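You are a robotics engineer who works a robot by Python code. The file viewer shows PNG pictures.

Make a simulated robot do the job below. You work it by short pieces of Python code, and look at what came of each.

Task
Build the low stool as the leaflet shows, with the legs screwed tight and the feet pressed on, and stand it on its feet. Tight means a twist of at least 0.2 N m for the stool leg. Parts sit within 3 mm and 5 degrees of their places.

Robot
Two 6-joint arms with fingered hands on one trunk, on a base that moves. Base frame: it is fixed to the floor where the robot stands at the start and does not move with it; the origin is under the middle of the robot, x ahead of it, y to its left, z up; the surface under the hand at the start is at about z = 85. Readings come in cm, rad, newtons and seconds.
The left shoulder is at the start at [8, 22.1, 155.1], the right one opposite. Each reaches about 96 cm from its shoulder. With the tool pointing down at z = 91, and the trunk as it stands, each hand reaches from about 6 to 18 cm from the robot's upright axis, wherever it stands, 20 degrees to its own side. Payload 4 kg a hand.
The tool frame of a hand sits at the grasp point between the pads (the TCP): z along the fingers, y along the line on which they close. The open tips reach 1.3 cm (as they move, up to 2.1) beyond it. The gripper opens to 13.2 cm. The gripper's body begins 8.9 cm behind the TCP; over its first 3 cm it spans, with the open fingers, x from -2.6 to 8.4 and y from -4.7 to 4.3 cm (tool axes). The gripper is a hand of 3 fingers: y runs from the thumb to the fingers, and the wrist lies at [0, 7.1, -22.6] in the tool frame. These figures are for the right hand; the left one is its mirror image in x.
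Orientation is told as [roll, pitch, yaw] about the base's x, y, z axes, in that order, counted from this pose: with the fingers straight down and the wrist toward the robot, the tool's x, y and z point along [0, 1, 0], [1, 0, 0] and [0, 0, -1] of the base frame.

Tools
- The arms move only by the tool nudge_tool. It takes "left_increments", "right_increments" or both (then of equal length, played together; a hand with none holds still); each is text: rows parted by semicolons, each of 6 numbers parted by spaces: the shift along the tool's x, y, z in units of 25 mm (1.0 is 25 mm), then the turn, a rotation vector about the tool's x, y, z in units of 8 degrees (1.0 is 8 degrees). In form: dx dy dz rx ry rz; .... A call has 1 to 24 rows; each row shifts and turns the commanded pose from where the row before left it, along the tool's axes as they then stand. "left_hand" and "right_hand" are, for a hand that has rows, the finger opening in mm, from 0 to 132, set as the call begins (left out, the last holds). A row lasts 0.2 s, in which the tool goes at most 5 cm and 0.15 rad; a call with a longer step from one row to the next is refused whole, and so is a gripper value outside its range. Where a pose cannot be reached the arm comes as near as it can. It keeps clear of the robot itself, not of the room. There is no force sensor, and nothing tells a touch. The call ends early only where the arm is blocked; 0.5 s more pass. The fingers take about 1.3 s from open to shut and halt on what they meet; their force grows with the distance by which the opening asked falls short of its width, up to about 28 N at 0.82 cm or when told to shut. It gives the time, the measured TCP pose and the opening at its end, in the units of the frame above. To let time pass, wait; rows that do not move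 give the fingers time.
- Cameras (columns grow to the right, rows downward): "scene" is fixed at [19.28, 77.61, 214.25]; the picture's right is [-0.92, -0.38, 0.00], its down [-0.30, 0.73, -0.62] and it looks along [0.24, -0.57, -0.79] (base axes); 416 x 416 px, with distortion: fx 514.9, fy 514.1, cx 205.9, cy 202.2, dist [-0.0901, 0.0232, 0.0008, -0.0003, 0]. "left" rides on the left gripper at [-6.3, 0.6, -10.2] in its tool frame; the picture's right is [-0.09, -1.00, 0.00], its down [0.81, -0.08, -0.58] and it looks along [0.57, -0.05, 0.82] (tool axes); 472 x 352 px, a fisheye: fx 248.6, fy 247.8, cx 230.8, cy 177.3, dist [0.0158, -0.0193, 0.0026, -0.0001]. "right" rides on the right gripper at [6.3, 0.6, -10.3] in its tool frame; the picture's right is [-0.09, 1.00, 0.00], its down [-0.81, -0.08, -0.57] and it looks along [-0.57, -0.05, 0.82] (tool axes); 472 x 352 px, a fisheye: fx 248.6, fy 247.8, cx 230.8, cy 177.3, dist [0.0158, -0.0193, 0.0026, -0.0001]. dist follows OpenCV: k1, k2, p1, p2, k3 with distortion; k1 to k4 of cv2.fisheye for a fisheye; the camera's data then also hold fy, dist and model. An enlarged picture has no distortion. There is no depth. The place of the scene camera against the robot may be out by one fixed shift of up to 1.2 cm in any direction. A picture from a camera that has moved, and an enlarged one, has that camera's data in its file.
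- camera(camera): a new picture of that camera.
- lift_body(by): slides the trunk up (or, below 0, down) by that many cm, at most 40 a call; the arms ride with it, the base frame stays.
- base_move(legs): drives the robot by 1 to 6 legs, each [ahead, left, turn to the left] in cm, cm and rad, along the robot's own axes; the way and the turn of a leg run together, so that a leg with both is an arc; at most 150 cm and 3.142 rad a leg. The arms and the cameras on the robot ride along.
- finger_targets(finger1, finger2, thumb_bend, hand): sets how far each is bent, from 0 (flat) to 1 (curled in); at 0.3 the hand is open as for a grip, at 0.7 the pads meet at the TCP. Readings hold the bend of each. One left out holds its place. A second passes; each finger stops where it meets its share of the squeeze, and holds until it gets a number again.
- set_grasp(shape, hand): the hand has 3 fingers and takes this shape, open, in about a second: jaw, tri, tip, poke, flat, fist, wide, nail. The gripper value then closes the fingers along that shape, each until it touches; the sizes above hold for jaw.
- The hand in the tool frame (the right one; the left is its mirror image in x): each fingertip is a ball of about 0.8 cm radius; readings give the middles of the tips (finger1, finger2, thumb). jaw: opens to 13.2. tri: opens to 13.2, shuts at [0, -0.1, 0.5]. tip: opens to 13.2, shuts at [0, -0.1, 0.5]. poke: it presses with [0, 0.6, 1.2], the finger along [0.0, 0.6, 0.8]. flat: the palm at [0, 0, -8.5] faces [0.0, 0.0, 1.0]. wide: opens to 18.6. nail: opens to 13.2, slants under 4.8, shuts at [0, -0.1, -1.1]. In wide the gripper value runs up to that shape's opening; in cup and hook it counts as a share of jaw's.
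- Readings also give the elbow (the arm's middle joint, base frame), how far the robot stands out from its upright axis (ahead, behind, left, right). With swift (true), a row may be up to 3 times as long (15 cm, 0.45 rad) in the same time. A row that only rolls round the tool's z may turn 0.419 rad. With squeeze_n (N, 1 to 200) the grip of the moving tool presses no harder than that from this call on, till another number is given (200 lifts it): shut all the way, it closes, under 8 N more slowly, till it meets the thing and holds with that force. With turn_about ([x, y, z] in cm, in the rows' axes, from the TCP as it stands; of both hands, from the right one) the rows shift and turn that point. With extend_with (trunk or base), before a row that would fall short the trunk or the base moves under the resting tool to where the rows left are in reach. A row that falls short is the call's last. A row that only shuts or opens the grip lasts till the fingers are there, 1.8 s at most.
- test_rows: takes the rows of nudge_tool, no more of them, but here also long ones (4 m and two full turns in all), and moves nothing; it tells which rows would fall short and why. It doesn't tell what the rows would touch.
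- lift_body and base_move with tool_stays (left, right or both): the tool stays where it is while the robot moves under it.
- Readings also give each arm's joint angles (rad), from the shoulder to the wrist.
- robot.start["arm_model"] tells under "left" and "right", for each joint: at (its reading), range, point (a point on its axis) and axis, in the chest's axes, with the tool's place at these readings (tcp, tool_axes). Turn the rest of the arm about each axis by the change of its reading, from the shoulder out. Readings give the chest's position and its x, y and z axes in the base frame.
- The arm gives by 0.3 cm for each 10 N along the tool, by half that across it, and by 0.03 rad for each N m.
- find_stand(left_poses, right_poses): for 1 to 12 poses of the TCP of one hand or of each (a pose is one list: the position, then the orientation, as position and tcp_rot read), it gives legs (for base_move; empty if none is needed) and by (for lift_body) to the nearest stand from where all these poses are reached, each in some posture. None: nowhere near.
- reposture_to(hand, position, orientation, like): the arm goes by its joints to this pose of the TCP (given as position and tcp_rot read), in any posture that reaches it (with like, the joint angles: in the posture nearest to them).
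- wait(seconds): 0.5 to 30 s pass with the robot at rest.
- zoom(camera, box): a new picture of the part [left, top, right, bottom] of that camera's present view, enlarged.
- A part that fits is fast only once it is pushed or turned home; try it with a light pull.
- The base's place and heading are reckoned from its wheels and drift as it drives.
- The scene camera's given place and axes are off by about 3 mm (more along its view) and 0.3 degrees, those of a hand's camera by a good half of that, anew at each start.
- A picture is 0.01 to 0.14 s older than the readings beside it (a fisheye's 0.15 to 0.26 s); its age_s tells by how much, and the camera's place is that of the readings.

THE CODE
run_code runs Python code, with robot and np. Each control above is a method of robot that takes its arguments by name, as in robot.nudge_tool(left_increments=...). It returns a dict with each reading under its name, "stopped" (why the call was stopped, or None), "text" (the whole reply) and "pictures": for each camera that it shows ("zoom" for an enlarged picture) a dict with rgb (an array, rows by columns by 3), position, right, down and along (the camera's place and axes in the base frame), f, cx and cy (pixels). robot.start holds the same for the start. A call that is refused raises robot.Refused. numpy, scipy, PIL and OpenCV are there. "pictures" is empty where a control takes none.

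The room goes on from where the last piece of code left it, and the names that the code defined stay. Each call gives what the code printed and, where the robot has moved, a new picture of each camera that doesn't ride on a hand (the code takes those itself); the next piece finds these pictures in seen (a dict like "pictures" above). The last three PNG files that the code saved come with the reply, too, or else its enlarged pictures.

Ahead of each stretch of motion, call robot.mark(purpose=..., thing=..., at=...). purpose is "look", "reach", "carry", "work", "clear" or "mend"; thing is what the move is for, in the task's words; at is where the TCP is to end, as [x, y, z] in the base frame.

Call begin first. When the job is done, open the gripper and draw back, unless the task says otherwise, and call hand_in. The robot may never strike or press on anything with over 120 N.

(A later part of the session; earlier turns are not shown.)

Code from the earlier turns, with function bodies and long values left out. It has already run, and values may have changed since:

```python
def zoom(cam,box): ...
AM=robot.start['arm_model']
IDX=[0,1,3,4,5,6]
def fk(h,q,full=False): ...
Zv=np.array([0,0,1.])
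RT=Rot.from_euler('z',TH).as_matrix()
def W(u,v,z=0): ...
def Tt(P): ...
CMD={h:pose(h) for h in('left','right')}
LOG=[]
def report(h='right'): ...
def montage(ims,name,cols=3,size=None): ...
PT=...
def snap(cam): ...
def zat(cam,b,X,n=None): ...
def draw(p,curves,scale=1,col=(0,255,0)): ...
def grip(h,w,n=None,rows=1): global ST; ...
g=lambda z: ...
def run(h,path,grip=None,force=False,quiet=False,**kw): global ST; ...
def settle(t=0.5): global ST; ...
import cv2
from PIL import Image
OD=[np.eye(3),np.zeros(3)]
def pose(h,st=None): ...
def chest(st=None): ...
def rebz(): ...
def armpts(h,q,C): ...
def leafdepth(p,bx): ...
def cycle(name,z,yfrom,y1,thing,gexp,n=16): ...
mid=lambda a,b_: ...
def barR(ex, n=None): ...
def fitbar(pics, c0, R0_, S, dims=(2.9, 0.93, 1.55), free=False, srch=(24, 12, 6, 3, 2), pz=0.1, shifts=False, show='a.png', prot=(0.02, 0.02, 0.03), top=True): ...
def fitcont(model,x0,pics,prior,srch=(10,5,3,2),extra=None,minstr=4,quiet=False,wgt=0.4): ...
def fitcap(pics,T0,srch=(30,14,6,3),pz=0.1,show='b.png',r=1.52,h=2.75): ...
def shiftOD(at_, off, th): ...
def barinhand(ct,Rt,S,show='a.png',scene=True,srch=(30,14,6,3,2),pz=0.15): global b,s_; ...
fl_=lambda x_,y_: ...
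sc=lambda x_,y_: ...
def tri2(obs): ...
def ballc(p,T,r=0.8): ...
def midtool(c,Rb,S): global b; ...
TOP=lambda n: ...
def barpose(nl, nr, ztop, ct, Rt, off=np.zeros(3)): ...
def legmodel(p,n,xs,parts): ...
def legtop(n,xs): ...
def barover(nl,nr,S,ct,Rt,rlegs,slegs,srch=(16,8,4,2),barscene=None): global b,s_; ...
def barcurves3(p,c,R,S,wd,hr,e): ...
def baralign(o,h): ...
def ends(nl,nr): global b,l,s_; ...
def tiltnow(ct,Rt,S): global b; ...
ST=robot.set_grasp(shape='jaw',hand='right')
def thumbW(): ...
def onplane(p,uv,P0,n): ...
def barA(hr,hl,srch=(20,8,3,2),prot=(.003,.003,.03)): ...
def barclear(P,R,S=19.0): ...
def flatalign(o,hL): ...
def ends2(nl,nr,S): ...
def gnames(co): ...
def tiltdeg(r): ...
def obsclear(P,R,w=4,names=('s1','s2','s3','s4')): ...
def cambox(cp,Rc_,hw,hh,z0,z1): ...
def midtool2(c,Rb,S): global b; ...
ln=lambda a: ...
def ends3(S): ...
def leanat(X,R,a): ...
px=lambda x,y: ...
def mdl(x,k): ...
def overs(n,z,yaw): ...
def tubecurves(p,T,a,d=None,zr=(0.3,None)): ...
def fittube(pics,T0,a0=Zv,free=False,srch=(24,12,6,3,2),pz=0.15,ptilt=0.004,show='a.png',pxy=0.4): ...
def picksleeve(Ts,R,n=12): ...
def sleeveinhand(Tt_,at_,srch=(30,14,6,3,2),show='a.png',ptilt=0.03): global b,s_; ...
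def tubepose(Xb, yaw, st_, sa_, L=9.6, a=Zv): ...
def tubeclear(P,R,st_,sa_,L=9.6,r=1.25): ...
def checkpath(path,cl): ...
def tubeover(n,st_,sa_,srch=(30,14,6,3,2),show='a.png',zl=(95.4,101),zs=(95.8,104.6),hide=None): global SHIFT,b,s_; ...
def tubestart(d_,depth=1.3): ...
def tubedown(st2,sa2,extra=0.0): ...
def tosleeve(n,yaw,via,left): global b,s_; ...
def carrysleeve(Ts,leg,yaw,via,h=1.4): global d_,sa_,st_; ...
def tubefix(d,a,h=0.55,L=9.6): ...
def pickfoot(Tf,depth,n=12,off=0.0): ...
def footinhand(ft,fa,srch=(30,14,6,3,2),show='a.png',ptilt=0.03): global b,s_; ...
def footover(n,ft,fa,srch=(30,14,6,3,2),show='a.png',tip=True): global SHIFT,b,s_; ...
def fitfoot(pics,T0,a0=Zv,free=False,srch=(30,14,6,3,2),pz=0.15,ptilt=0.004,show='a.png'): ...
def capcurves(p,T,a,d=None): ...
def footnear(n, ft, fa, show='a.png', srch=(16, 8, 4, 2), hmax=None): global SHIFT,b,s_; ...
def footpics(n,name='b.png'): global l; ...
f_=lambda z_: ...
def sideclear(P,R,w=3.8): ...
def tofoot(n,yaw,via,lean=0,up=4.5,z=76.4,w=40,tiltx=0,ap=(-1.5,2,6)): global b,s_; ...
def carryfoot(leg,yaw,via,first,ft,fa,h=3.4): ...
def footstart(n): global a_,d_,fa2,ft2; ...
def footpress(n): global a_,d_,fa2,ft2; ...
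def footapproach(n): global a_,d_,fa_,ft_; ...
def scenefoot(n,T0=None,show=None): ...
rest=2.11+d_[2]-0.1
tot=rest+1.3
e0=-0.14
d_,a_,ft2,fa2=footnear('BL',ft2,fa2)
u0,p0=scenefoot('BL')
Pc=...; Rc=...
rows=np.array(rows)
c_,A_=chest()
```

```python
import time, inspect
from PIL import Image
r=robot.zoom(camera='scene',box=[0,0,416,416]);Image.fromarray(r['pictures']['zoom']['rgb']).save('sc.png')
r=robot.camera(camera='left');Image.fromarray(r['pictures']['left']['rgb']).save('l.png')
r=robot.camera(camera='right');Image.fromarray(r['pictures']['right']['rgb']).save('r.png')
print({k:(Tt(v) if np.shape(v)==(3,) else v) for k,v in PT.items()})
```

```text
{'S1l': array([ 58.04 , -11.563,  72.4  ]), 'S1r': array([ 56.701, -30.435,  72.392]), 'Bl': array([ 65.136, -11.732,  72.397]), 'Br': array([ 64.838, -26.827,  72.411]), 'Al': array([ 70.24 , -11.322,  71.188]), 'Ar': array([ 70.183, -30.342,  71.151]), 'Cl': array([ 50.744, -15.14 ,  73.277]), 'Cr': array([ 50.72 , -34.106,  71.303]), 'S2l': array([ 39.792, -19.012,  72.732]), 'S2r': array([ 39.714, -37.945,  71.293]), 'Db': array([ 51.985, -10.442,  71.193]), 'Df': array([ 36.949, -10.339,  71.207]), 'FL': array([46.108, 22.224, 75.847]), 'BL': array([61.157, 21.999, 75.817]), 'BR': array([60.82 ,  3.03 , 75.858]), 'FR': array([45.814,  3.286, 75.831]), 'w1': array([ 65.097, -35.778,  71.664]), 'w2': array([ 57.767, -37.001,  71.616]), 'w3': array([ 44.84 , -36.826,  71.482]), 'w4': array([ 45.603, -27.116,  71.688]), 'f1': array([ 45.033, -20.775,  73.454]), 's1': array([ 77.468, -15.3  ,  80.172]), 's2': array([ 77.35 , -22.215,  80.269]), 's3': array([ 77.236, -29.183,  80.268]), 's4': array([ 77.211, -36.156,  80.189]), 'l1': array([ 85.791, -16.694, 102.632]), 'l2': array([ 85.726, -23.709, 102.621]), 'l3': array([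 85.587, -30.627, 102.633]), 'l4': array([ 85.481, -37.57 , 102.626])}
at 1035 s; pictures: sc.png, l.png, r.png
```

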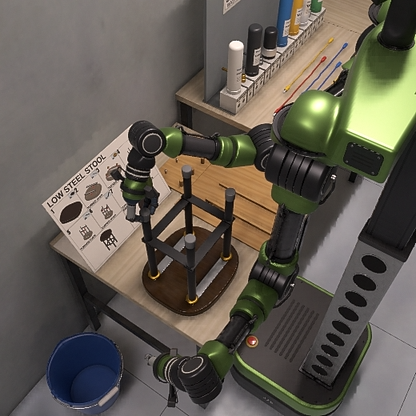

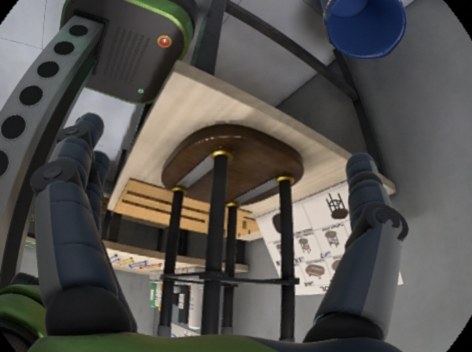

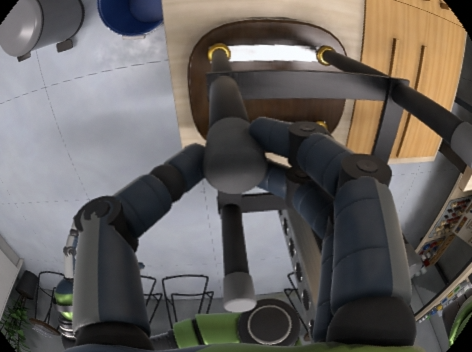

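```python
z=zoom('scene',[35,125,175,265]);Image.fromarray(z['rgb']).save('a.png');print(z['rgb'].shape)
z=zoom('scene',[120,160,270,330]);Image.fromarray(z['rgb']).save('b.png')
z=zoom('left',[240,170,420,310]);Image.fromarray(z['rgb']).save('c.png')
```

```text
(416, 416, 3)
at 1035 s; pictures: a.png, b.png, c.png
```

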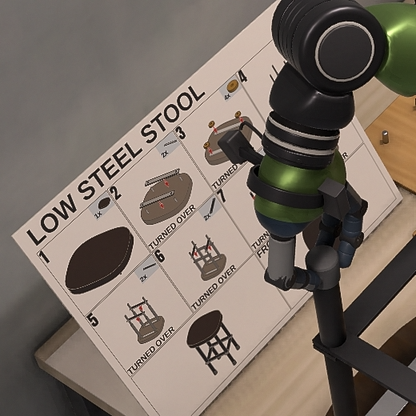

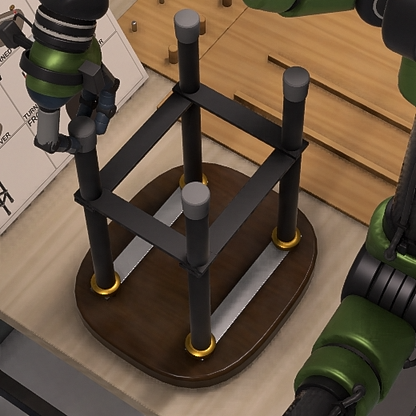

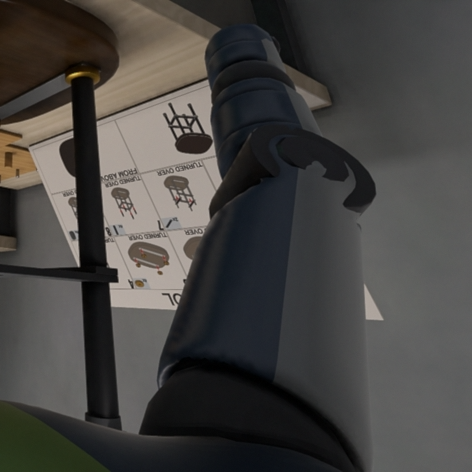

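```python
import os;print(os.cpu_count())
WR=np.array([0,7.1,-22.6])
ZC={}
for h in ('left','right'):
    P0_,R0_,pts_,ax_=fk(h,np.zeros(7),True)
    wl=R0_.T@(pts_[5]-P0_)
    a5,a6=ax_[4],ax_[5];B_=np.c_[np.cross(a6,a5),a6,a5];uu,_,vv=np.linalg.svd(B_);B_=uu@vv
    ZC[h]=dict(S=pts_[1],u0=pts_[3]-pts_[1],f0=pts_[5]-pts_[3],R0=R0_,B=B_,wl=wl,s1=np.sign(ax_[0][2]),rg=np.array(AM[h]['range']))
    print(h,pts_.round(1),ax_.round(2),wl)
def Rz_(a):
    c,s=np.cos(a),np.sin(a);o=np.zeros_like(a);return np.stack([np.stack([c,-s,o],-1),np.stack([s,c,o],-1),np.stack([o,o,o+1],-1)],-2)
def Ry_(a):
    c,s=np.cos(a),np.sin(a);o=np.zeros_like(a);return np.stack([np.stack([c,o,s],-1),np.stack([o,o+1,o],-1),np.stack([-s,o,c],-1)],-2)
def Rx_(a):
    c,s=np.cos(a),np.sin(a);o=np.zeros_like(a);return np.stack([np.stack([o+1,o,o],-1),np.stack([o,c,-s],-1),np.stack([o,s,c],-1)],-2)
def mv_(R,x): return (R@x[...,None])[...,0]
def Tr_(R): return np.swapaxes(R,-1,-2)
def aik(h,P,R,c,A,br=-1):
    """P,R,c,A in one frame; returns q(...,6), elbow, wrist, shoulder, reach excess"""
    Z=ZC[h];Wc=P+R@Z['wl'];w=mv_(Tr_(A),Wc-c)-Z['S']
    az=np.arctan2(w[...,1],w[...,0]);r=np.hypot(w[...,0],w[...,1]);d=np.hypot(r,w[...,2])
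    L1=np.hypot(Z['u0'][0],Z['u0'][2]);L2=np.hypot(Z['f0'][0],Z['f0'][2]);au=np.arctan2(Z['u0'][2],Z['u0'][0]);af=np.arctan2(Z['f0'][2],Z['f0'][0])
    ex=np.maximum(d-(L1+L2-0.01),0);be=np.arccos(np.clip((d*d-L1*L1-L2*L2)/(2*L1*L2),-1,1))
    q4=be-(af-au);up=np.arctan2(w[...,2],r)-np.arctan2(L2*np.sin(be),L1+L2*np.cos(be));q2=up-au
    R3=A@Rz_(az)@Ry_(-(q2+q4));M=Z['B'].T@Tr_(R3)@R@(Z['R0'].T@Z['B'])
    q6=br*np.arccos(np.clip(M[...,2,2],-1,1));q5=np.arctan2(br*M[...,1,2],br*M[...,0,2]);q7=np.arctan2(br*M[...,2,1],-br*M[...,2,0])
    Sh=c+A@Z['S'];El=Sh+mv_(A,np.stack([L1*np.cos(up)*np.cos(az),L1*np.cos(up)*np.sin(az),L1*np.sin(up)],-1))
    return np.stack([Z['s1']*az,q2,q4,q5,q6,q7],-1),El,Wc,Sh+0*El,ex
def chestT():
    c,A=chest();return Tt(c),RT.T@A
for h in ('left','right'):
    P,R=pose(h);o=aik(h,Tt(P),RT.T@R,*chestT());print(h,o[0],ST[h+'_joint angles'],o[1],Tt(OD[0]@np.array(ST[h+'_elbow'])+OD[1]))
print(chestT())
# overlay of a guessed chest box on the scene picture
sc=snap('scene');c,A=chest()
def boxpts(lo,hi,n=25):
    out=[]
    for ax in range(3):
        o=[i for i in range(3) if i!=ax]
        for a in (lo,hi):
            for b2 in (lo,hi):
                p=np.zeros((n,3));p[:,ax]=np.linspace(lo[ax],hi[ax],n);p[:,o[0]]=a[o[0]];p[:,o[1]]=b2[o[1]];out.append(p)
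    return np.concatenate(out)
im=draw(sc,[c+boxpts([-10,-13,5],[16,13,25])@A.T]+[armpts(h,np.array(ST[h+'_joint angles']),(c,A)) for h in('left','right')],2)
Image.fromarray(im).save('a.png')
```

```text
2
left [[  7.5  22.2  10.4]
 [  7.5  22.2   0. ]
 [  7.6  22.2 -11.2]
 [ 11.4  22.2 -37.5]
 [  7.7  22.2 -48.4]
 [  7.8  22.1 -71.7]
 [  7.8  22.1 -78.7]] [[-0.  0.  1.]
 [ 0. -1.  0.]
 [ 0.  0.  0.]
 [-0. -1.  0.]
 [-0.  0.  1.]
 [-0. -1.  0.]
 [-0.  0.  1.]] [  0.003   7.076 -22.557]
right [[  7.5 -22.   10.4]
 [  7.5 -22.    0.1]
 [  7.6 -22.  -11.2]
 [ 11.4 -22.  -37.4]
 [  7.7 -22.  -48.4]
 [  7.8 -22.  -71.6]
 [  7.8 -22.  -78.6]] [[ 0. -0. -1.]
 [-0. -1.  0.]
 [ 0.  0.  0.]
 [-0. -1.  0.]
 [ 0. -0. -1.]
 [-0. -1.  0.]
 [ 0. -0. -1.]] [ -0.007   7.075 -22.563]
left [ 1.586  0.004  1.874  0.857 -1.804  2.469] [1.6, 0.007, 0.0, 1.873, 0.859, -1.813, 2.457] [ 23.578  17.292 103.622] [ 24.083  17.317 103.93 ]
right [-0.883  0.771  1.277  0.438 -1.559  2.532] [-0.89, 0.768, 0.0, 1.29, 0.435, -1.564, 2.541] [ 41.899  -8.602 117.03 ] [ 42.211  -8.859 116.71 ]
(array([ 16.022,  -8.825, 141.15 ]), array([[ 1.   ,  0.005,  0.001],
       [-0.005,  1.   ,  0.003],
       [-0.001, -0.002,  1.   ]]))
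at 1035 s; pictures: a.png
```

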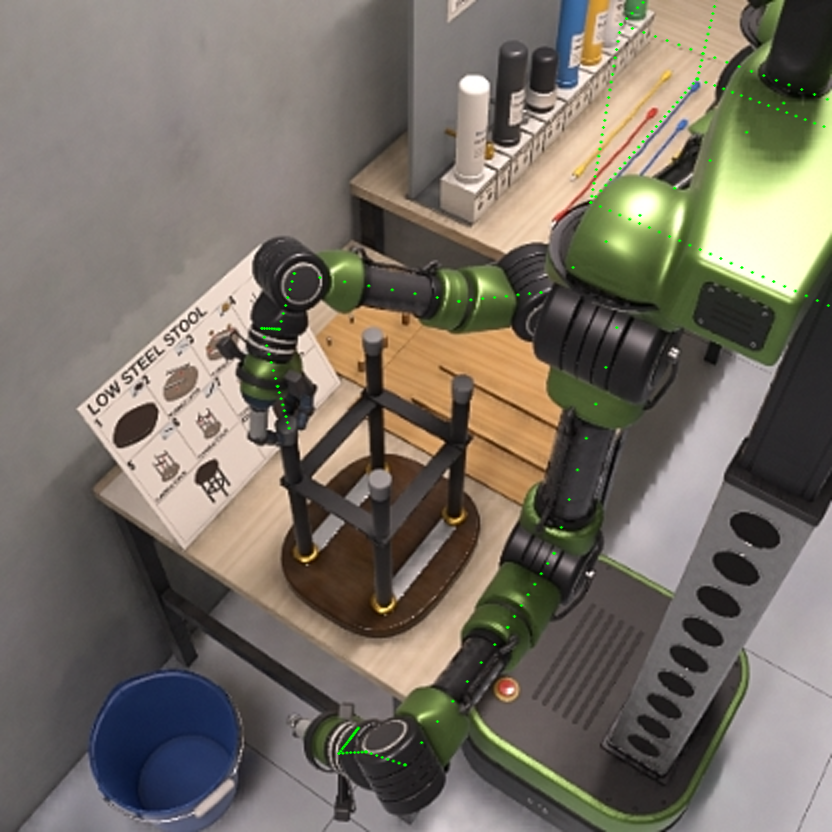

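```python
LP={n:Tt(PT[n])[:2] for n in ('FL','BL','BR','FR')};GC=np.mean(list(LP.values()),0);ZG=82.0
LO={n:LP[n]-GC for n in LP}
def sdstool(X,skip=()):
    """X in stool frame (origin at GC, ZG)"""
    z=X[...,2]+ZG
    qx=np.abs(X[...,0])-4.0;qy=np.abs(X[...,1])-7.0
    dh=np.hypot(np.maximum(qx,0),np.maximum(qy,0))+np.minimum(np.maximum(qx,qy),0)-9.7;dz=np.abs(z-71.43)-1.43
    d=np.hypot(np.maximum(dh,0),np.maximum(dz,0))+np.minimum(np.maximum(dh,dz),0)
    for n in LO:
        if n in skip: continue
        r=np.hypot(X[...,0]-LO[n][0],X[...,1]-LO[n][1]);d=np.minimum(d,np.hypot(r,np.maximum(np.maximum(z-106,72-z),0))-1.6)
    ax=np.abs(X[...,0]);ay=np.abs(X[...,1])
    d=np.minimum(d,np.sqrt((ax-7.5)**2+np.maximum(ay-9.5,0)**2+(z-94)**2)-2.0);d=np.minimum(d,np.sqrt((ay-9.5)**2+np.maximum(ax-7.5,0)**2+(z-94)**2)-2.0)
    return d
def sdbox(X,lo,hi):
    q=np.maximum(np.array(lo)-X,X-np.array(hi));return np.linalg.norm(np.maximum(q,0),axis=-1)+np.minimum(q.max(-1),0)
def sdleaf(X):
    a=np.array([80,70.]);e=np.array([9,26.]);p=X[...,[0,2]]-a;t=np.clip(p@e/(e@e),0,1);d2=np.linalg.norm(p-t[...,None]*e,axis=-1)
    return np.hypot(d2,np.maximum(np.maximum(-10-X[...,1],X[...,1]-32),0))
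def sdenv(X,table=True):
    d=np.minimum(sdleaf(X),sdbox(X,[33,-42.3,66],[92,-6.7,73.5]))
    if table:d=np.minimum(d,sdbox(X,[33,-42.3,60],[103,31,70]))
    d=np.minimum(d,sdbox(X,[25,-120,78],[110,-42.4,88]));d=np.minimum(d,sdbox(X,[72,-120,80],[110,-45,140]));return np.minimum(d,103-X[...,0])
# stool outline points
ang_=np.linspace(0,2*np.pi,16,endpoint=False)
SP=np.array([[np.sign(np.cos(a+1e-3))*4+9.7*np.cos(a),np.sign(np.sin(a+1e-3))*7+9.7*np.sin(a),z-ZG] for a in ang_+np.pi/16 for z in (70,72.85)]+[[*(LO[n]*(1+1.6/12.1)),107.1-ZG] for n in LO])
HS=np.array([(0,3.5,-2,2.2),(0,-3.5,-2,2.0),(0,3.5,-7,2.5),(0,-3.5,-7,2.5),(0,0,-12.5,4.5),(6.3,0.6,-11,2.6),(0,2,-17,4.5),(0,7.1,-22.6,7.0)],float)
def grasp(h,leg,phi,up,dz=0.,depth=0.2):
    """tool pose in stool frame; phi: azimuth from leg to the hand; up: +1 camera toward the feet"""
    o=np.zeros_like(phi);z=np.stack([-np.cos(phi),-np.sin(phi),o],-1);x=np.stack([o,o,o+up*(1 if h=='right' else -1)],-1);y=np.cross(z,x)
    return np.array([*LO[leg],dz])-z*depth,np.stack([x,y,z],-1)
def armsph(h,P,R,El,Wc,Sh):
    hs=HS[:,:3]*([1,1,1] if h=='right' else [-1,1,1])
    Xh=P[...,None,:]+hs@Tr_(R)
    f=np.array([0.25,0.5,0.75,1.0])[:,None];Xf=Wc[...,None,:]*(1-f)+El[...,None,:]*f
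    f=np.array([0.33,0.66,1.0])[:,None];Xu=El[...,None,:]*(1-f)+Sh[...,None,:]*f
    return np.concatenate([Xh,Xf,Xu],-2),np.r_[HS[:,3],5,5.5,7,9,7.5,7,9]
NS=19;sv=np.linspace(0,1,NS)
def quadr(a,m,e,s): return a*(1-s)*(1-2*s)+m*4*s*(1-s)+e*s*(2*s-1)
def stoolpath(x,cf,s=sv):
    # x: phiL,phiR,psi0,psim,psie,um,vm,ue,ve,zx,chest
    d=LO[cf['far']]-LO[cf['near']];ad=np.arctan2(d[1],d[0]);c_=lambda i:x[:,i:i+1]
    th=cf['sg']*np.pi*s+0*c_(0);psi=quadr(c_(2),c_(3),c_(4),s)
    Rs=Rz_(psi+ad)@Ry_(th)@Rz_(np.array(-ad))
    zn=-(SP@Tr_(Rs[:1])[0])[...,2].min(-1)
    z=70+zn+3+c_(9)*np.sin(np.pi*s)
    G=np.stack([quadr(GC[0]+0*c_(0),c_(5),c_(7),s),quadr(GC[1]+0*c_(0),c_(6),c_(8),s),z],-1)
    G0=G[:,:1]-[0,0,3];Ge=G[:,-1:]-[0,0,3];I=np.broadcast_to(np.eye(3),Rs[:,:1].shape)
    Rm=Rz_(c_(2)/2)
    return np.concatenate([G0,G0,G0+[0,0,2],G,Ge,Ge],1),np.concatenate([I,I,Rm,Rs,Rs[:,-1:],Rs[:,-1:]],1)
def evalflip(x,cf,info=False):
    G,Rs=stoolpath(x,cf);c0,A0=CT0;c=np.stack([c0[0]+0*x[:,0],c0[1]+0*x[:,0],x[:,10]],-1)[:,None]
    cost=0;S={};inf={}
    hg=lambda v:np.maximum(v,0)
    for i,h in enumerate(('left','right')):
        leg=cf[h];pg,Rg=grasp(h,leg,x[:,i],cf['up'][i]);R=Rs@Rg[:,None];P=G+mv_(Rs,pg[:,None])
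        P[:,0]-=9*R[:,0,:,2];P[:,-1]-=9*R[:,-1,:,2]
        q,El,Wc,Sh,ex=aik(h,P,R,c,A0,cf['br'][i]);q=np.unwrap(q,axis=1);rg=ZC[h]['rg'][IDX]
        m=np.minimum(q-rg[:,0],rg[:,1]-q);m[...,2]-=0.15*(q[...,2]<1)
        cost=cost+(hg(0.3-m)**2).sum((1,2))*10+(hg(0.5-np.abs(q[...,4]))**2).sum(1)*10+(ex**2).sum(1)*0.3+0.05*(np.diff(q,axis=1)**2).sum((1,2))
        X,r=armsph(h,P,R,El,Wc,Sh);S[h]=(X,r)
        de=sdenv(X)-r;Xs=(X-G[...,None,:])@Rs;ds=sdstool(Xs[...,7:,:])-r[7:];dh=sdstool(Xs[:,1,:7],skip=(leg,))-r[:7]
        cost=cost+0.05*((hg(4-de)**2).sum((1,2))+(hg(4-ds)**2).sum((1,2))+5*(hg(3-dh)**2).sum(1))
        if info: inf[h]=dict(m=m[0].min(0).round(2),j6=np.abs(q[0,:,4]).min().round(2),env=de.min().round(1),st=ds.min().round(1),hand=dh.min().round(1),q0=q[0,1].round(2),q1=q[0,-2].round(2))
    dd=np.linalg.norm(S['left'][0][...,4:,None,:]-S['right'][0][...,None,4:,:],axis=-1)-S['left'][1][4:,None]-S['right'][1][4:]
    Xp=G[...,None,:]+SP@Tr_(Rs);dp=sdenv(Xp,False)
    fe=Xp[:,-1,-4:];ft=np.minimum(np.minimum(fe[...,0]-33,31-fe[...,1]),fe[...,1]+6.7)
    cost=cost+0.05*((hg(4-dd)**2).sum((1,2,3))+(hg(4-dp[:,3:-2])**2).sum((1,2))+5*(hg(4-ft)**2).sum(1))
    cost=cost+0.3*(x[:,2]**2+(x[:,3]-x[:,2])**2+(x[:,4]-x[:,3])**2)+0.001*((x[:,5]-GC[0])**2+(x[:,6]-GC[1])**2+x[:,9]**2)+0.002*((x[:,7]-GC[0])**2+(x[:,8]-GC[1])**2)
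    if info: inf.update(aa=dd.min().round(1),se=dp[:,3:-2].min().round(1),ft=ft.min().round(1));return cost[0],inf
    return cost
CT0=chestT()
def cem(cf,it=22,n=90,seed=0,x0=None,s0=None):
    rs=np.random.RandomState(seed)
    mu=np.array([1.9,-1.9,0,0,0,53,8,53.5,12.6,6,128.]) if x0 is None else x0.copy();sd=np.array([.7,.7,.3,.5,.7,6,8,2,2,5,8.]) if s0 is None else s0.copy()
    Cv=np.diag(sd**2);best=(1e9,mu)
    for k in range(it):
        X=rs.multivariate_normal(mu,Cv,n);X[:,9]=np.abs(X[:,9]);X[0]=best[1];f=evalflip(X,cf);i=np.argsort(f)[:n//5]
        if f[i[0]]<best[0]:best=(f[i[0]],X[i[0]].copy())
        D=X[i]-mu;Cv=0.6*Cv+0.4*D.T@D/len(i);mu=X[i].mean(0)
    return best
cf=dict(near='FR',far='BL',left='BL',right='FR',sg=1,up=(1,1),br=(-1,-1))
t0=time.time();f,x=cem(cf);print(time.time()-t0,f,x.round(2));print(evalflip(x[None],cf,True))
```

```text
3.6121413707733154 26.7243968450833 [  2.63  -1.53  -0.12  -0.4   -1.27  70.82   5.72  56.72   9.66  12.3  145.73]
(np.float64(26.7243968450833), {'left': {'m': array([ 0.7 ,  1.06,  0.18,  0.78, -0.15,  0.08]), 'j6': np.float64(1.56), 'env': np.float64(7.5), 'st': np.float64(0.4), 'hand': np.float64(1.0), 'q0': array([ 0.89,  0.31,  0.36,  1.15, -1.89, -0.97]), 'q1': array([ 0.71,  0.03,  1.25,  1.39, -2.12,  2.81])}, 'right': {'m': array([1.44, 1.07, 0.03, 1.03, 0.01, 0.2 ]), 'j6': np.float64(1.11), 'env': np.float64(1.5), 'st': np.float64(2.9), 'hand': np.float64(6.3), 'q0': array([-0.38,  0.26,  0.44,  1.29, -1.81, -0.91]), 'q1': array([-0.26,  0.51,  0.55,  1.83, -1.14,  2.58])}, 'aa': np.float64(22.6), 'se': np.float64(0.7), 'ft': np.float64(2.8)})
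at 1035 s; pictures: none, as the robot has not moved
```

```python
import itertools
OPT=[]
for br in [(-1,-1),(1,1),(1,-1),(-1,1)]:
  for near,far in(('FR','BL'),('FL','BR')):
    for lf in (0,1):
        for sg in(1,-1):
            for up in itertools.product((1,-1),repeat=2):
                OPT.append(dict(near=near,far=far,left=(near,far)[lf],right=(far,near)[lf],sg=sg,up=up,br=br))
RES={}
def sweep(tmax=50):
    t0=time.time()
    for k,cf in enumerate(OPT):
        if k in RES: continue
        RES[k]=cem(cf,it=14,n=60)
        if time.time()-t0>tmax:break
    print(len(RES))
    for k in sorted(RES,key=lambda k:RES[k][0])[:8]: print(k,OPT[k],round(RES[k][0],1),RES[k][1].round(1))
sweep()
```

```text
37
6 {'near': 'FR', 'far': 'BL', 'left': 'FR', 'right': 'BL', 'sg': -1, 'up': (-1, 1), 'br': (-1, -1)} 21.1 [  2.1  -1.3  -0.2  -0.7  -0.1  59.5  -0.6  56.8  14.9   9.6 122.7]
36 {'near': 'FR', 'far': 'BL', 'left': 'FR', 'right': 'BL', 'sg': -1, 'up': (1, 1), 'br': (1, 1)} 31.2 [  3.4  -1.3   0.   -0.4  -0.   66.5  13.9  52.7   3.5  20.2 125. ]
13 {'near': 'FR', 'far': 'BL', 'left': 'BL', 'right': 'FR', 'sg': -1, 'up': (1, -1), 'br': (-1, -1)} 34.2 [  2.8  -0.4  -0.1  -0.4  -0.7  61.4   2.7  55.6  12.3   3.8 129.6]
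8 {'near': 'FR', 'far': 'BL', 'left': 'BL', 'right': 'FR', 'sg': 1, 'up': (1, 1), 'br': (-1, -1)} 34.2 [  2.7  -1.4  -0.2  -0.3  -1.   59.8   6.9  52.1  10.5   6.7 143.9]
4 {'near': 'FR', 'far': 'BL', 'left': 'FR', 'right': 'BL', 'sg': -1, 'up': (1, 1), 'br': (-1, -1)} 38.1 [  2.6  -1.4   0.1  -0.6  -0.1  58.   -0.6  56.1  15.    1.8 122.8]
7 {'near': 'FR', 'far': 'BL', 'left': 'FR', 'right': 'BL', 'sg': -1, 'up': (-1, -1), 'br': (-1, -1)} 42.4 [  1.9  -0.9  -0.2  -0.8  -0.7  66.5  -7.1  54.4  10.2  10.7 128.6]
12 {'near': 'FR', 'far': 'BL', 'left': 'BL', 'right': 'FR', 'sg': -1, 'up': (1, 1), 'br': (-1, -1)} 43.9 [  2.9  -1.1  -0.6  -0.6  -0.8  65.2   2.   57.8  13.1   8.4 122.8]
22 {'near': 'FL', 'far': 'BR', 'left': 'FL', 'right': 'BR', 'sg': -1, 'up': (-1, 1), 'br': (-1, -1)} 49.2 [  0.9  -2.7   0.6   1.7   2.1  67.1  26.4  51.8  11.   21.3 130. ]
at 1035 s; pictures: none, as the robot has not moved
```

```python
sweep()
```

```text
84
70 {'near': 'FR', 'far': 'BL', 'left': 'FR', 'right': 'BL', 'sg': -1, 'up': (-1, 1), 'br': (1, -1)} 13.5 [  2.   -1.3  -0.5  -0.7  -0.1  58.5  -1.6  51.8   9.1  11.9 121.3]
38 {'near': 'FR', 'far': 'BL', 'left': 'FR', 'right': 'BL', 'sg': -1, 'up': (-1, 1), 'br': (1, 1)} 16.6 [  1.9  -1.3  -0.1  -0.6  -0.1  57.5  -0.2  53.   10.2   5.5 125.3]
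6 {'near': 'FR', 'far': 'BL', 'left': 'FR', 'right': 'BL', 'sg': -1, 'up': (-1, 1), 'br': (-1, -1)} 21.1 [  2.1  -1.3  -0.2  -0.7  -0.1  59.5  -0.6  56.8  14.9   9.6 122.7]
68 {'near': 'FR', 'far': 'BL', 'left': 'FR', 'right': 'BL', 'sg': -1, 'up': (1, 1), 'br': (1, -1)} 22.5 [  3.6  -1.3   0.   -0.6   0.1  60.7   3.6  53.4   8.9  21.2 120. ]
36 {'near': 'FR', 'far': 'BL', 'left': 'FR', 'right': 'BL', 'sg': -1, 'up': (1, 1), 'br': (1, 1)} 31.2 [  3.4  -1.3   0.   -0.4  -0.   66.5  13.9  52.7   3.5  20.2 125. ]
77 {'near': 'FR', 'far': 'BL', 'left': 'BL', 'right': 'FR', 'sg': -1, 'up': (1, -1), 'br': (1, -1)} 33.0 [  2.9  -0.4  -0.1  -0.5  -0.6  56.7   4.1  52.8  10.8   4.  135. ]
39 {'near': 'FR', 'far': 'BL', 'left': 'FR', 'right': 'BL', 'sg': -1, 'up': (-1, -1), 'br': (1, 1)} 33.9 [  1.9  -0.7  -0.4  -0.4  -0.3  60.9   9.6  53.3  12.1   3.  119. ]
13 {'near': 'FR', 'far': 'BL', 'left': 'BL', 'right': 'FR', 'sg': -1, 'up': (1, -1), 'br': (-1, -1)} 34.2 [  2.8  -0.4  -0.1  -0.4  -0.7  61.4   2.7  55.6  12.3   3.8 129.6]
at 1035 s; pictures: none, as the robot has not moved
```

```python
sweep()
```

```text
128
70 {'near': 'FR', 'far': 'BL', 'left': 'FR', 'right': 'BL', 'sg': -1, 'up': (-1, 1), 'br': (1, -1)} 13.5 [  2.   -1.3  -0.5  -0.7  -0.1  58.5  -1.6  51.8   9.1  11.9 121.3]
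38 {'near': 'FR', 'far': 'BL', 'left': 'FR', 'right': 'BL', 'sg': -1, 'up': (-1, 1), 'br': (1, 1)} 16.6 [  1.9  -1.3  -0.1  -0.6  -0.1  57.5  -0.2  53.   10.2   5.5 125.3]
6 {'near': 'FR', 'far': 'BL', 'left': 'FR', 'right': 'BL', 'sg': -1, 'up': (-1, 1), 'br': (-1, -1)} 21.1 [  2.1  -1.3  -0.2  -0.7  -0.1  59.5  -0.6  56.8  14.9   9.6 122.7]
102 {'near': 'FR', 'far': 'BL', 'left': 'FR', 'right': 'BL', 'sg': -1, 'up': (-1, 1), 'br': (-1, 1)} 21.5 [  2.   -1.3  -0.2  -0.5   0.   61.3   6.   53.3  13.1   5.8 124.4]
68 {'near': 'FR', 'far': 'BL', 'left': 'FR', 'right': 'BL', 'sg': -1, 'up': (1, 1), 'br': (1, -1)} 22.5 [  3.6  -1.3   0.   -0.6   0.1  60.7   3.6  53.4   8.9  21.2 120. ]
109 {'near': 'FR', 'far': 'BL', 'left': 'BL', 'right': 'FR', 'sg': -1, 'up': (1, -1), 'br': (-1, 1)} 28.0 [  2.8  -0.4   0.3  -0.7  -0.8  61.8  -4.5  53.5   9.8   6.2 128.3]
36 {'near': 'FR', 'far': 'BL', 'left': 'FR', 'right': 'BL', 'sg': -1, 'up': (1, 1), 'br': (1, 1)} 31.2 [  3.4  -1.3   0.   -0.4  -0.   66.5  13.9  52.7   3.5  20.2 125. ]
77 {'near': 'FR', 'far': 'BL', 'left': 'BL', 'right': 'FR', 'sg': -1, 'up': (1, -1), 'br': (1, -1)} 33.0 [  2.9  -0.4  -0.1  -0.5  -0.6  56.7   4.1  52.8  10.8   4.  135. ]
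at 1035 s; pictures: none, as the robot has not moved
```

```python
sweep()
```

```text
128
70 {'near': 'FR', 'far': 'BL', 'left': 'FR', 'right': 'BL', 'sg': -1, 'up': (-1, 1), 'br': (1, -1)} 13.5 [  2.   -1.3  -0.5  -0.7  -0.1  58.5  -1.6  51.8   9.1  11.9 121.3]
38 {'near': 'FR', 'far': 'BL', 'left': 'FR', 'right': 'BL', 'sg': -1, 'up': (-1, 1), 'br': (1, 1)} 16.6 [  1.9  -1.3  -0.1  -0.6  -0.1  57.5  -0.2  53.   10.2   5.5 125.3]
6 {'near': 'FR', 'far': 'BL', 'left': 'FR', 'right': 'BL', 'sg': -1, 'up': (-1, 1), 'br': (-1, -1)} 21.1 [  2.1  -1.3  -0.2  -0.7  -0.1  59.5  -0.6  56.8  14.9   9.6 122.7]
102 {'near': 'FR', 'far': 'BL', 'left': 'FR', 'right': 'BL', 'sg': -1, 'up': (-1, 1), 'br': (-1, 1)} 21.5 [  2.   -1.3  -0.2  -0.5   0.   61.3   6.   53.3  13.1   5.8 124.4]
68 {'near': 'FR', 'far': 'BL', 'left': 'FR', 'right': 'BL', 'sg': -1, 'up': (1, 1), 'br': (1, -1)} 22.5 [  3.6  -1.3   0.   -0.6   0.1  60.7   3.6  53.4   8.9  21.2 120. ]
109 {'near': 'FR', 'far': 'BL', 'left': 'BL', 'right': 'FR', 'sg': -1, 'up': (1, -1), 'br': (-1, 1)} 28.0 [  2.8  -0.4   0.3  -0.7  -0.8  61.8  -4.5  53.5   9.8   6.2 128.3]
36 {'near': 'FR', 'far': 'BL', 'left': 'FR', 'right': 'BL', 'sg': -1, 'up': (1, 1), 'br': (1, 1)} 31.2 [  3.4  -1.3   0.   -0.4  -0.   66.5  13.9  52.7   3.5  20.2 125. ]
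77 {'near': 'FR', 'far': 'BL', 'left': 'BL', 'right': 'FR', 'sg': -1, 'up': (1, -1), 'br': (1, -1)} 33.0 [  2.9  -0.4  -0.1  -0.5  -0.6  56.7   4.1  52.8  10.8   4.  135. ]
at 1035 s; pictures: none, as the robot has not moved
```

```python
from scipy.optimize import minimize
def refine(cf,x0,sc,ev=None,it=80,bounds=None):
    ev=ev or evalflip;n=len(x0)
    def fg(y):
        X=(y+np.vstack([np.zeros(n),np.eye(n)*1e-4]))*sc;f=ev(X,cf);return f[0],(f[1:]-f[0])/1e-4
    r=minimize(fg,x0/sc,jac=True,method='L-BFGS-B',options=dict(maxiter=it,maxfun=it*2),bounds=None if bounds is None else [(a/s if a is not None else None,b2/s if b2 is not None else None) for (a,b2),s in zip(bounds,sc)]);return r.fun,r.x*sc
SC1=np.array([.3,.3,.3,.3,.3,6,6,4,4,6,6.]);BD1=[(None,None)]*9+[(0,25),(105,158)]
RES2={};t0=time.time()
for k in sorted(RES,key=lambda k:RES[k][0])[:24]:
    RES2[k]=refine(OPT[k],RES[k][1],SC1,it=50,bounds=BD1)
    if time.time()-t0>55:break
for k in sorted(RES2,key=lambda k:RES2[k][0])[:8]:
    print(k,OPT[k],round(RES2[k][0],1),RES2[k][1].round(2));print('    ',str(evalflip(RES2[k][1][None],OPT[k],True)[1]).replace('np.float64','').replace('array',''))
```

```text
70 {'near': 'FR', 'far': 'BL', 'left': 'FR', 'right': 'BL', 'sg': -1, 'up': (-1, 1), 'br': (1, -1)} 9.5 [  1.94  -1.3   -0.31  -0.67  -0.28  66.52   4.64  60.65   6.46  12.74 120.11]
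     {'left': {'m': ([0.53, 0.42, 0.28, 1.29, 0.14, 0.35]), 'j6': (1.37), 'env': (3.1), 'st': (2.8), 'hand': (0.2), 'q0': ([ 0.87, -0.73,  2.19, -1.55,  1.37, -0.11]), 'q1': ([ 0.51, -0.05,  2.11, -1.53,  1.64, -2.65])}, 'right': {'m': ([ 1.29,  1.39,  0.3 ,  1.21, -0.1 ,  0.14]), 'j6': (1.58), 'env': (0.2), 'st': (2.0), 'hand': (1.4), 'q0': ([-0.58,  0.78,  0.48,  1.44, -1.95, -0.34]), 'q1': ([-0.34,  0.32,  1.63,  1.64, -1.74, -2.75])}, 'aa': (14.8), 'se': (1.8), 'ft': (3.9)}
38 {'near': 'FR', 'far': 'BL', 'left': 'FR', 'right': 'BL', 'sg': -1, 'up': (-1, 1), 'br': (1, 1)} 13.3 [  1.94  -1.32  -0.13  -0.46  -0.26  65.58  11.86  62.02   6.2    9.54 124.42]
     {'left': {'m': ([0.53, 0.45, 0.35, 1.26, 0.17, 0.22]), 'j6': (1.37), 'env': (3.1), 'st': (2.0), 'hand': (0.2), 'q0': ([ 0.87, -0.7 ,  2.05, -1.53,  1.37, -0.23]), 'q1': ([ 0.49, -0.08,  2.  , -1.56,  1.61, -2.78])}, 'right': {'m': ([ 1.29,  1.31,  0.03,  1.07, -0.04,  0.07]), 'j6': (1.61), 'env': (0.7), 'st': (1.9), 'hand': (1.1), 'q0': ([-0.58,  0.85,  0.21, -1.76,  1.9 ,  2.6 ]), 'q1': ([-0.33,  0.36,  1.45, -1.51,  1.8 ,  0.24])}, 'aa': (14.8), 'se': (2.2), 'ft': (4.0)}
6 {'near': 'FR', 'far': 'BL', 'left': 'FR', 'right': 'BL', 'sg': -1, 'up': (-1, 1), 'br': (-1, -1)} 16.3 [  2.07  -1.33  -0.12  -0.72  -0.24  61.16  -0.85  58.54   5.79   8.1  124.51]
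     {'left': {'m': ([ 0.35,  0.38,  0.32,  0.96, -0.01,  0.01]), 'j6': (1.3), 'env': (3.1), 'st': (2.9), 'hand': (0.2), 'q0': ([ 0.92, -0.78,  2.07,  1.65, -1.3 ,  2.85]), 'q1': ([ 0.55, -0.09,  2.02,  1.65, -1.78,  0.36])}, 'right': {'m': ([ 1.29,  1.32,  0.03,  1.21, -0.04,  0.03]), 'j6': (1.58), 'env': (0.9), 'st': (1.9), 'hand': (0.9), 'q0': ([-0.58,  0.85,  0.21,  1.39, -1.89, -0.54]), 'q1': ([-0.35,  0.28,  1.56,  1.64, -1.8 , -2.86])}, 'aa': (12.2), 'se': (2.2), 'ft': (3.7)}
102 {'near': 'FR', 'far': 'BL', 'left': 'FR', 'right': 'BL', 'sg': -1, 'up': (-1, 1), 'br': (-1, 1)} 16.3 [  2.06  -1.34  -0.1   -0.56  -0.26  64.48   5.63  61.94   6.04   6.99 125.83]
     {'left': {'m': ([0.37, 0.4 , 0.39, 0.98, 0.05, 0.05]), 'j6': (1.31), 'env': (3.1), 'st': (2.6), 'hand': (0.2), 'q0': ([ 0.92, -0.76,  2.02,  1.65, -1.31,  2.83]), 'q1': ([ 0.51, -0.02,  1.9 ,  1.62, -1.74,  0.32])}, 'right': {'m': ([ 1.29,  1.33,  0.03,  1.06, -0.01,  0.1 ]), 'j6': (1.59), 'env': (1.5), 'st': (1.8), 'hand': (0.6), 'q0': ([-0.58,  0.83,  0.21, -1.75,  1.87,  2.59]), 'q1': ([-0.33,  0.37,  1.4 , -1.52,  1.82,  0.2 ])}, 'aa': (13.2), 'se': (2.3), 'ft': (3.8)}
68 {'near': 'FR', 'far': 'BL', 'left': 'FR', 'right': 'BL', 'sg': -1, 'up': (1, 1), 'br': (1, -1)} 16.8 [  3.66  -1.29  -0.09  -0.71  -0.07  61.87  -1.27  57.27   6.33  20.52 119.91]
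     {'left': {'m': ([-0.13,  0.25,  0.18,  1.29,  0.13,  1.01]), 'j6': (0.46), 'env': (3.3), 'st': (1.4), 'hand': (6.9), 'q0': ([-1.64, -0.63,  2.15,  1.57,  1.46,  0.04]), 'q1': ([ 0.53,  0.38,  1.55, -1.49,  1.77,  0.37])}, 'right': {'m': ([ 1.29,  1.38,  0.29,  1.13, -0.1 ,  0.11]), 'j6': (1.65), 'env': (-0.0), 'st': (0.7), 'hand': (1.5), 'q0': ([-0.58,  0.78,  0.47,  1.44, -1.95, -0.34]), 'q1': ([-0.37,  0.36,  1.58,  1.7 , -1.9 , -2.75])}, 'aa': (7.3), 'se': (2.4), 'ft': (3.1)}
109 {'near': 'FR', 'far': 'BL', 'left': 'BL', 'right': 'FR', 'sg': -1, 'up': (1, -1), 'br': (-1, 1)} 19.8 [  2.78  -0.49   0.19  -0.59  -0.92  69.73  -5.64  61.96  10.37  18.67 121.94]
     {'left': {'m': ([ 0.66,  0.8 ,  0.22,  1.12, -0.25,  0.29]), 'j6': (1.7), 'env': (6.2), 'st': (1.5), 'hand': (-0.8), 'q0': ([ 0.9 , -0.22,  1.83,  1.59, -1.95,  0.04]), 'q1': ([ 0.66, -0.04,  2.04,  1.71, -1.86, -2.69])}, 'right': {'m': ([1.45, 1.27, 0.87, 1.29, 0.14, 0.1 ]), 'j6': (1.54), 'env': (-0.4), 'st': (3.0), 'hand': (0.2), 'q0': ([-0.42,  0.12,  1.46, -1.57,  1.54,  0.01]), 'q1': ([-0.32,  0.48,  1.32, -1.53,  1.72, -2.9 ])}, 'aa': (17.8), 'se': (2.0), 'ft': (3.6)}
77 {'near': 'FR', 'far': 'BL', 'left': 'BL', 'right': 'FR', 'sg': -1, 'up': (1, -1), 'br': (1, -1)} 20.2 [  2.74  -0.51   0.24  -0.85  -0.91  65.21  -7.94  63.8   10.53   9.63 137.11]
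     {'left': {'m': ([ 0.67,  0.88,  0.49,  0.93, -0.21,  0.15]), 'j6': (1.75), 'env': (6.6), 'st': (2.4), 'hand': (-0.3), 'q0': ([ 0.9 , -0.07,  1.22, -1.75,  1.95,  2.69]), 'q1': ([ 0.65, -0.06,  1.62, -1.58,  1.83, -0.01])}, 'right': {'m': ([1.45, 1.19, 0.03, 0.8 , 0.11, 0.35]), 'j6': (1.53), 'env': (-0.4), 'st': (2.2), 'hand': (0.2), 'q0': ([-0.42,  0.3 ,  0.75,  1.6 , -1.53,  2.61]), 'q1': ([-0.31,  0.68,  0.53,  1.51, -1.75, -0.36])}, 'aa': (20.9), 'se': (1.4), 'ft': (3.8)}
36 {'near': 'FR', 'far': 'BL', 'left': 'FR', 'right': 'BL', 'sg': -1, 'up': (1, 1), 'br': (1, 1)} 21.5 [  3.65  -1.29  -0.05  -0.4    0.08  74.49  18.46  54.94   7.81  25.   123.04]
     {'left': {'m': ([-0.14,  0.29,  0.23,  1.28,  0.15,  0.61]), 'j6': (0.32), 'env': (3.9), 'st': (1.1), 'hand': (6.9), 'q0': ([-1.64, -0.62,  2.06,  1.56,  1.46,  0.13]), 'q1': ([ 0.67,  0.23,  1.67, -1.51,  1.75,  0.34])}, 'right': {'m': ([ 1.29,  1.  ,  0.03,  1.07, -0.07,  0.08]), 'j6': (1.64), 'env': (-0.1), 'st': (1.5), 'hand': (1.5), 'q0': ([-0.58,  0.87,  0.21, -1.77,  1.93,  2.62]), 'q1': ([-0.43,  0.4 ,  1.43, -1.45,  2.  ,  0.29])}, 'aa': (8.6), 'se': (2.5), 'ft': (3.2)}
at 1035 s; pictures: none, as the robot has not moved
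```

```python
z1=zoom('scene',[215,255,395,416]);Image.fromarray(cv2.resize(z1['rgb'],None,fx=2,fy=2,interpolation=cv2.INTER_CUBIC)).save('a.png');print(z1['rgb'].shape)
lp=snap('left');c,A=chest()
def rrect(a,b2,r,z,n=80):
    t=np.linspace(0,2*np.pi,n,endpoint=False)+0.01;p=np.c_[np.sign(np.cos(t))*(a-r)+r*np.cos(t),np.sign(np.sin(t))*(b2-r)+r*np.sin(t),0*t]
    p=np.concatenate([np.linspace(p[i],p[(i+1)%n],2+int(np.linalg.norm(p[i]-p[(i+1)%n])/2)) for i in range(n)]);X=np.r_[c[:2],0]+p@A.T;X[:,2]=z;return X
legv=lambda u,v:np.array([W(u,v,z) for z in np.linspace(0,68,30)])
cur=[rrect(29,25,9,z) for z in(25,)]+[legv(36,28),legv(36,-39),legv(100,28)]
Image.fromarray(draw(sc,cur,2)).save('b.png');Image.fromarray(draw(lp,cur,2)).save('c.png')
```

```text
(416, 416, 3)
at 1035 s; pictures: a.png, b.png, c.png
```

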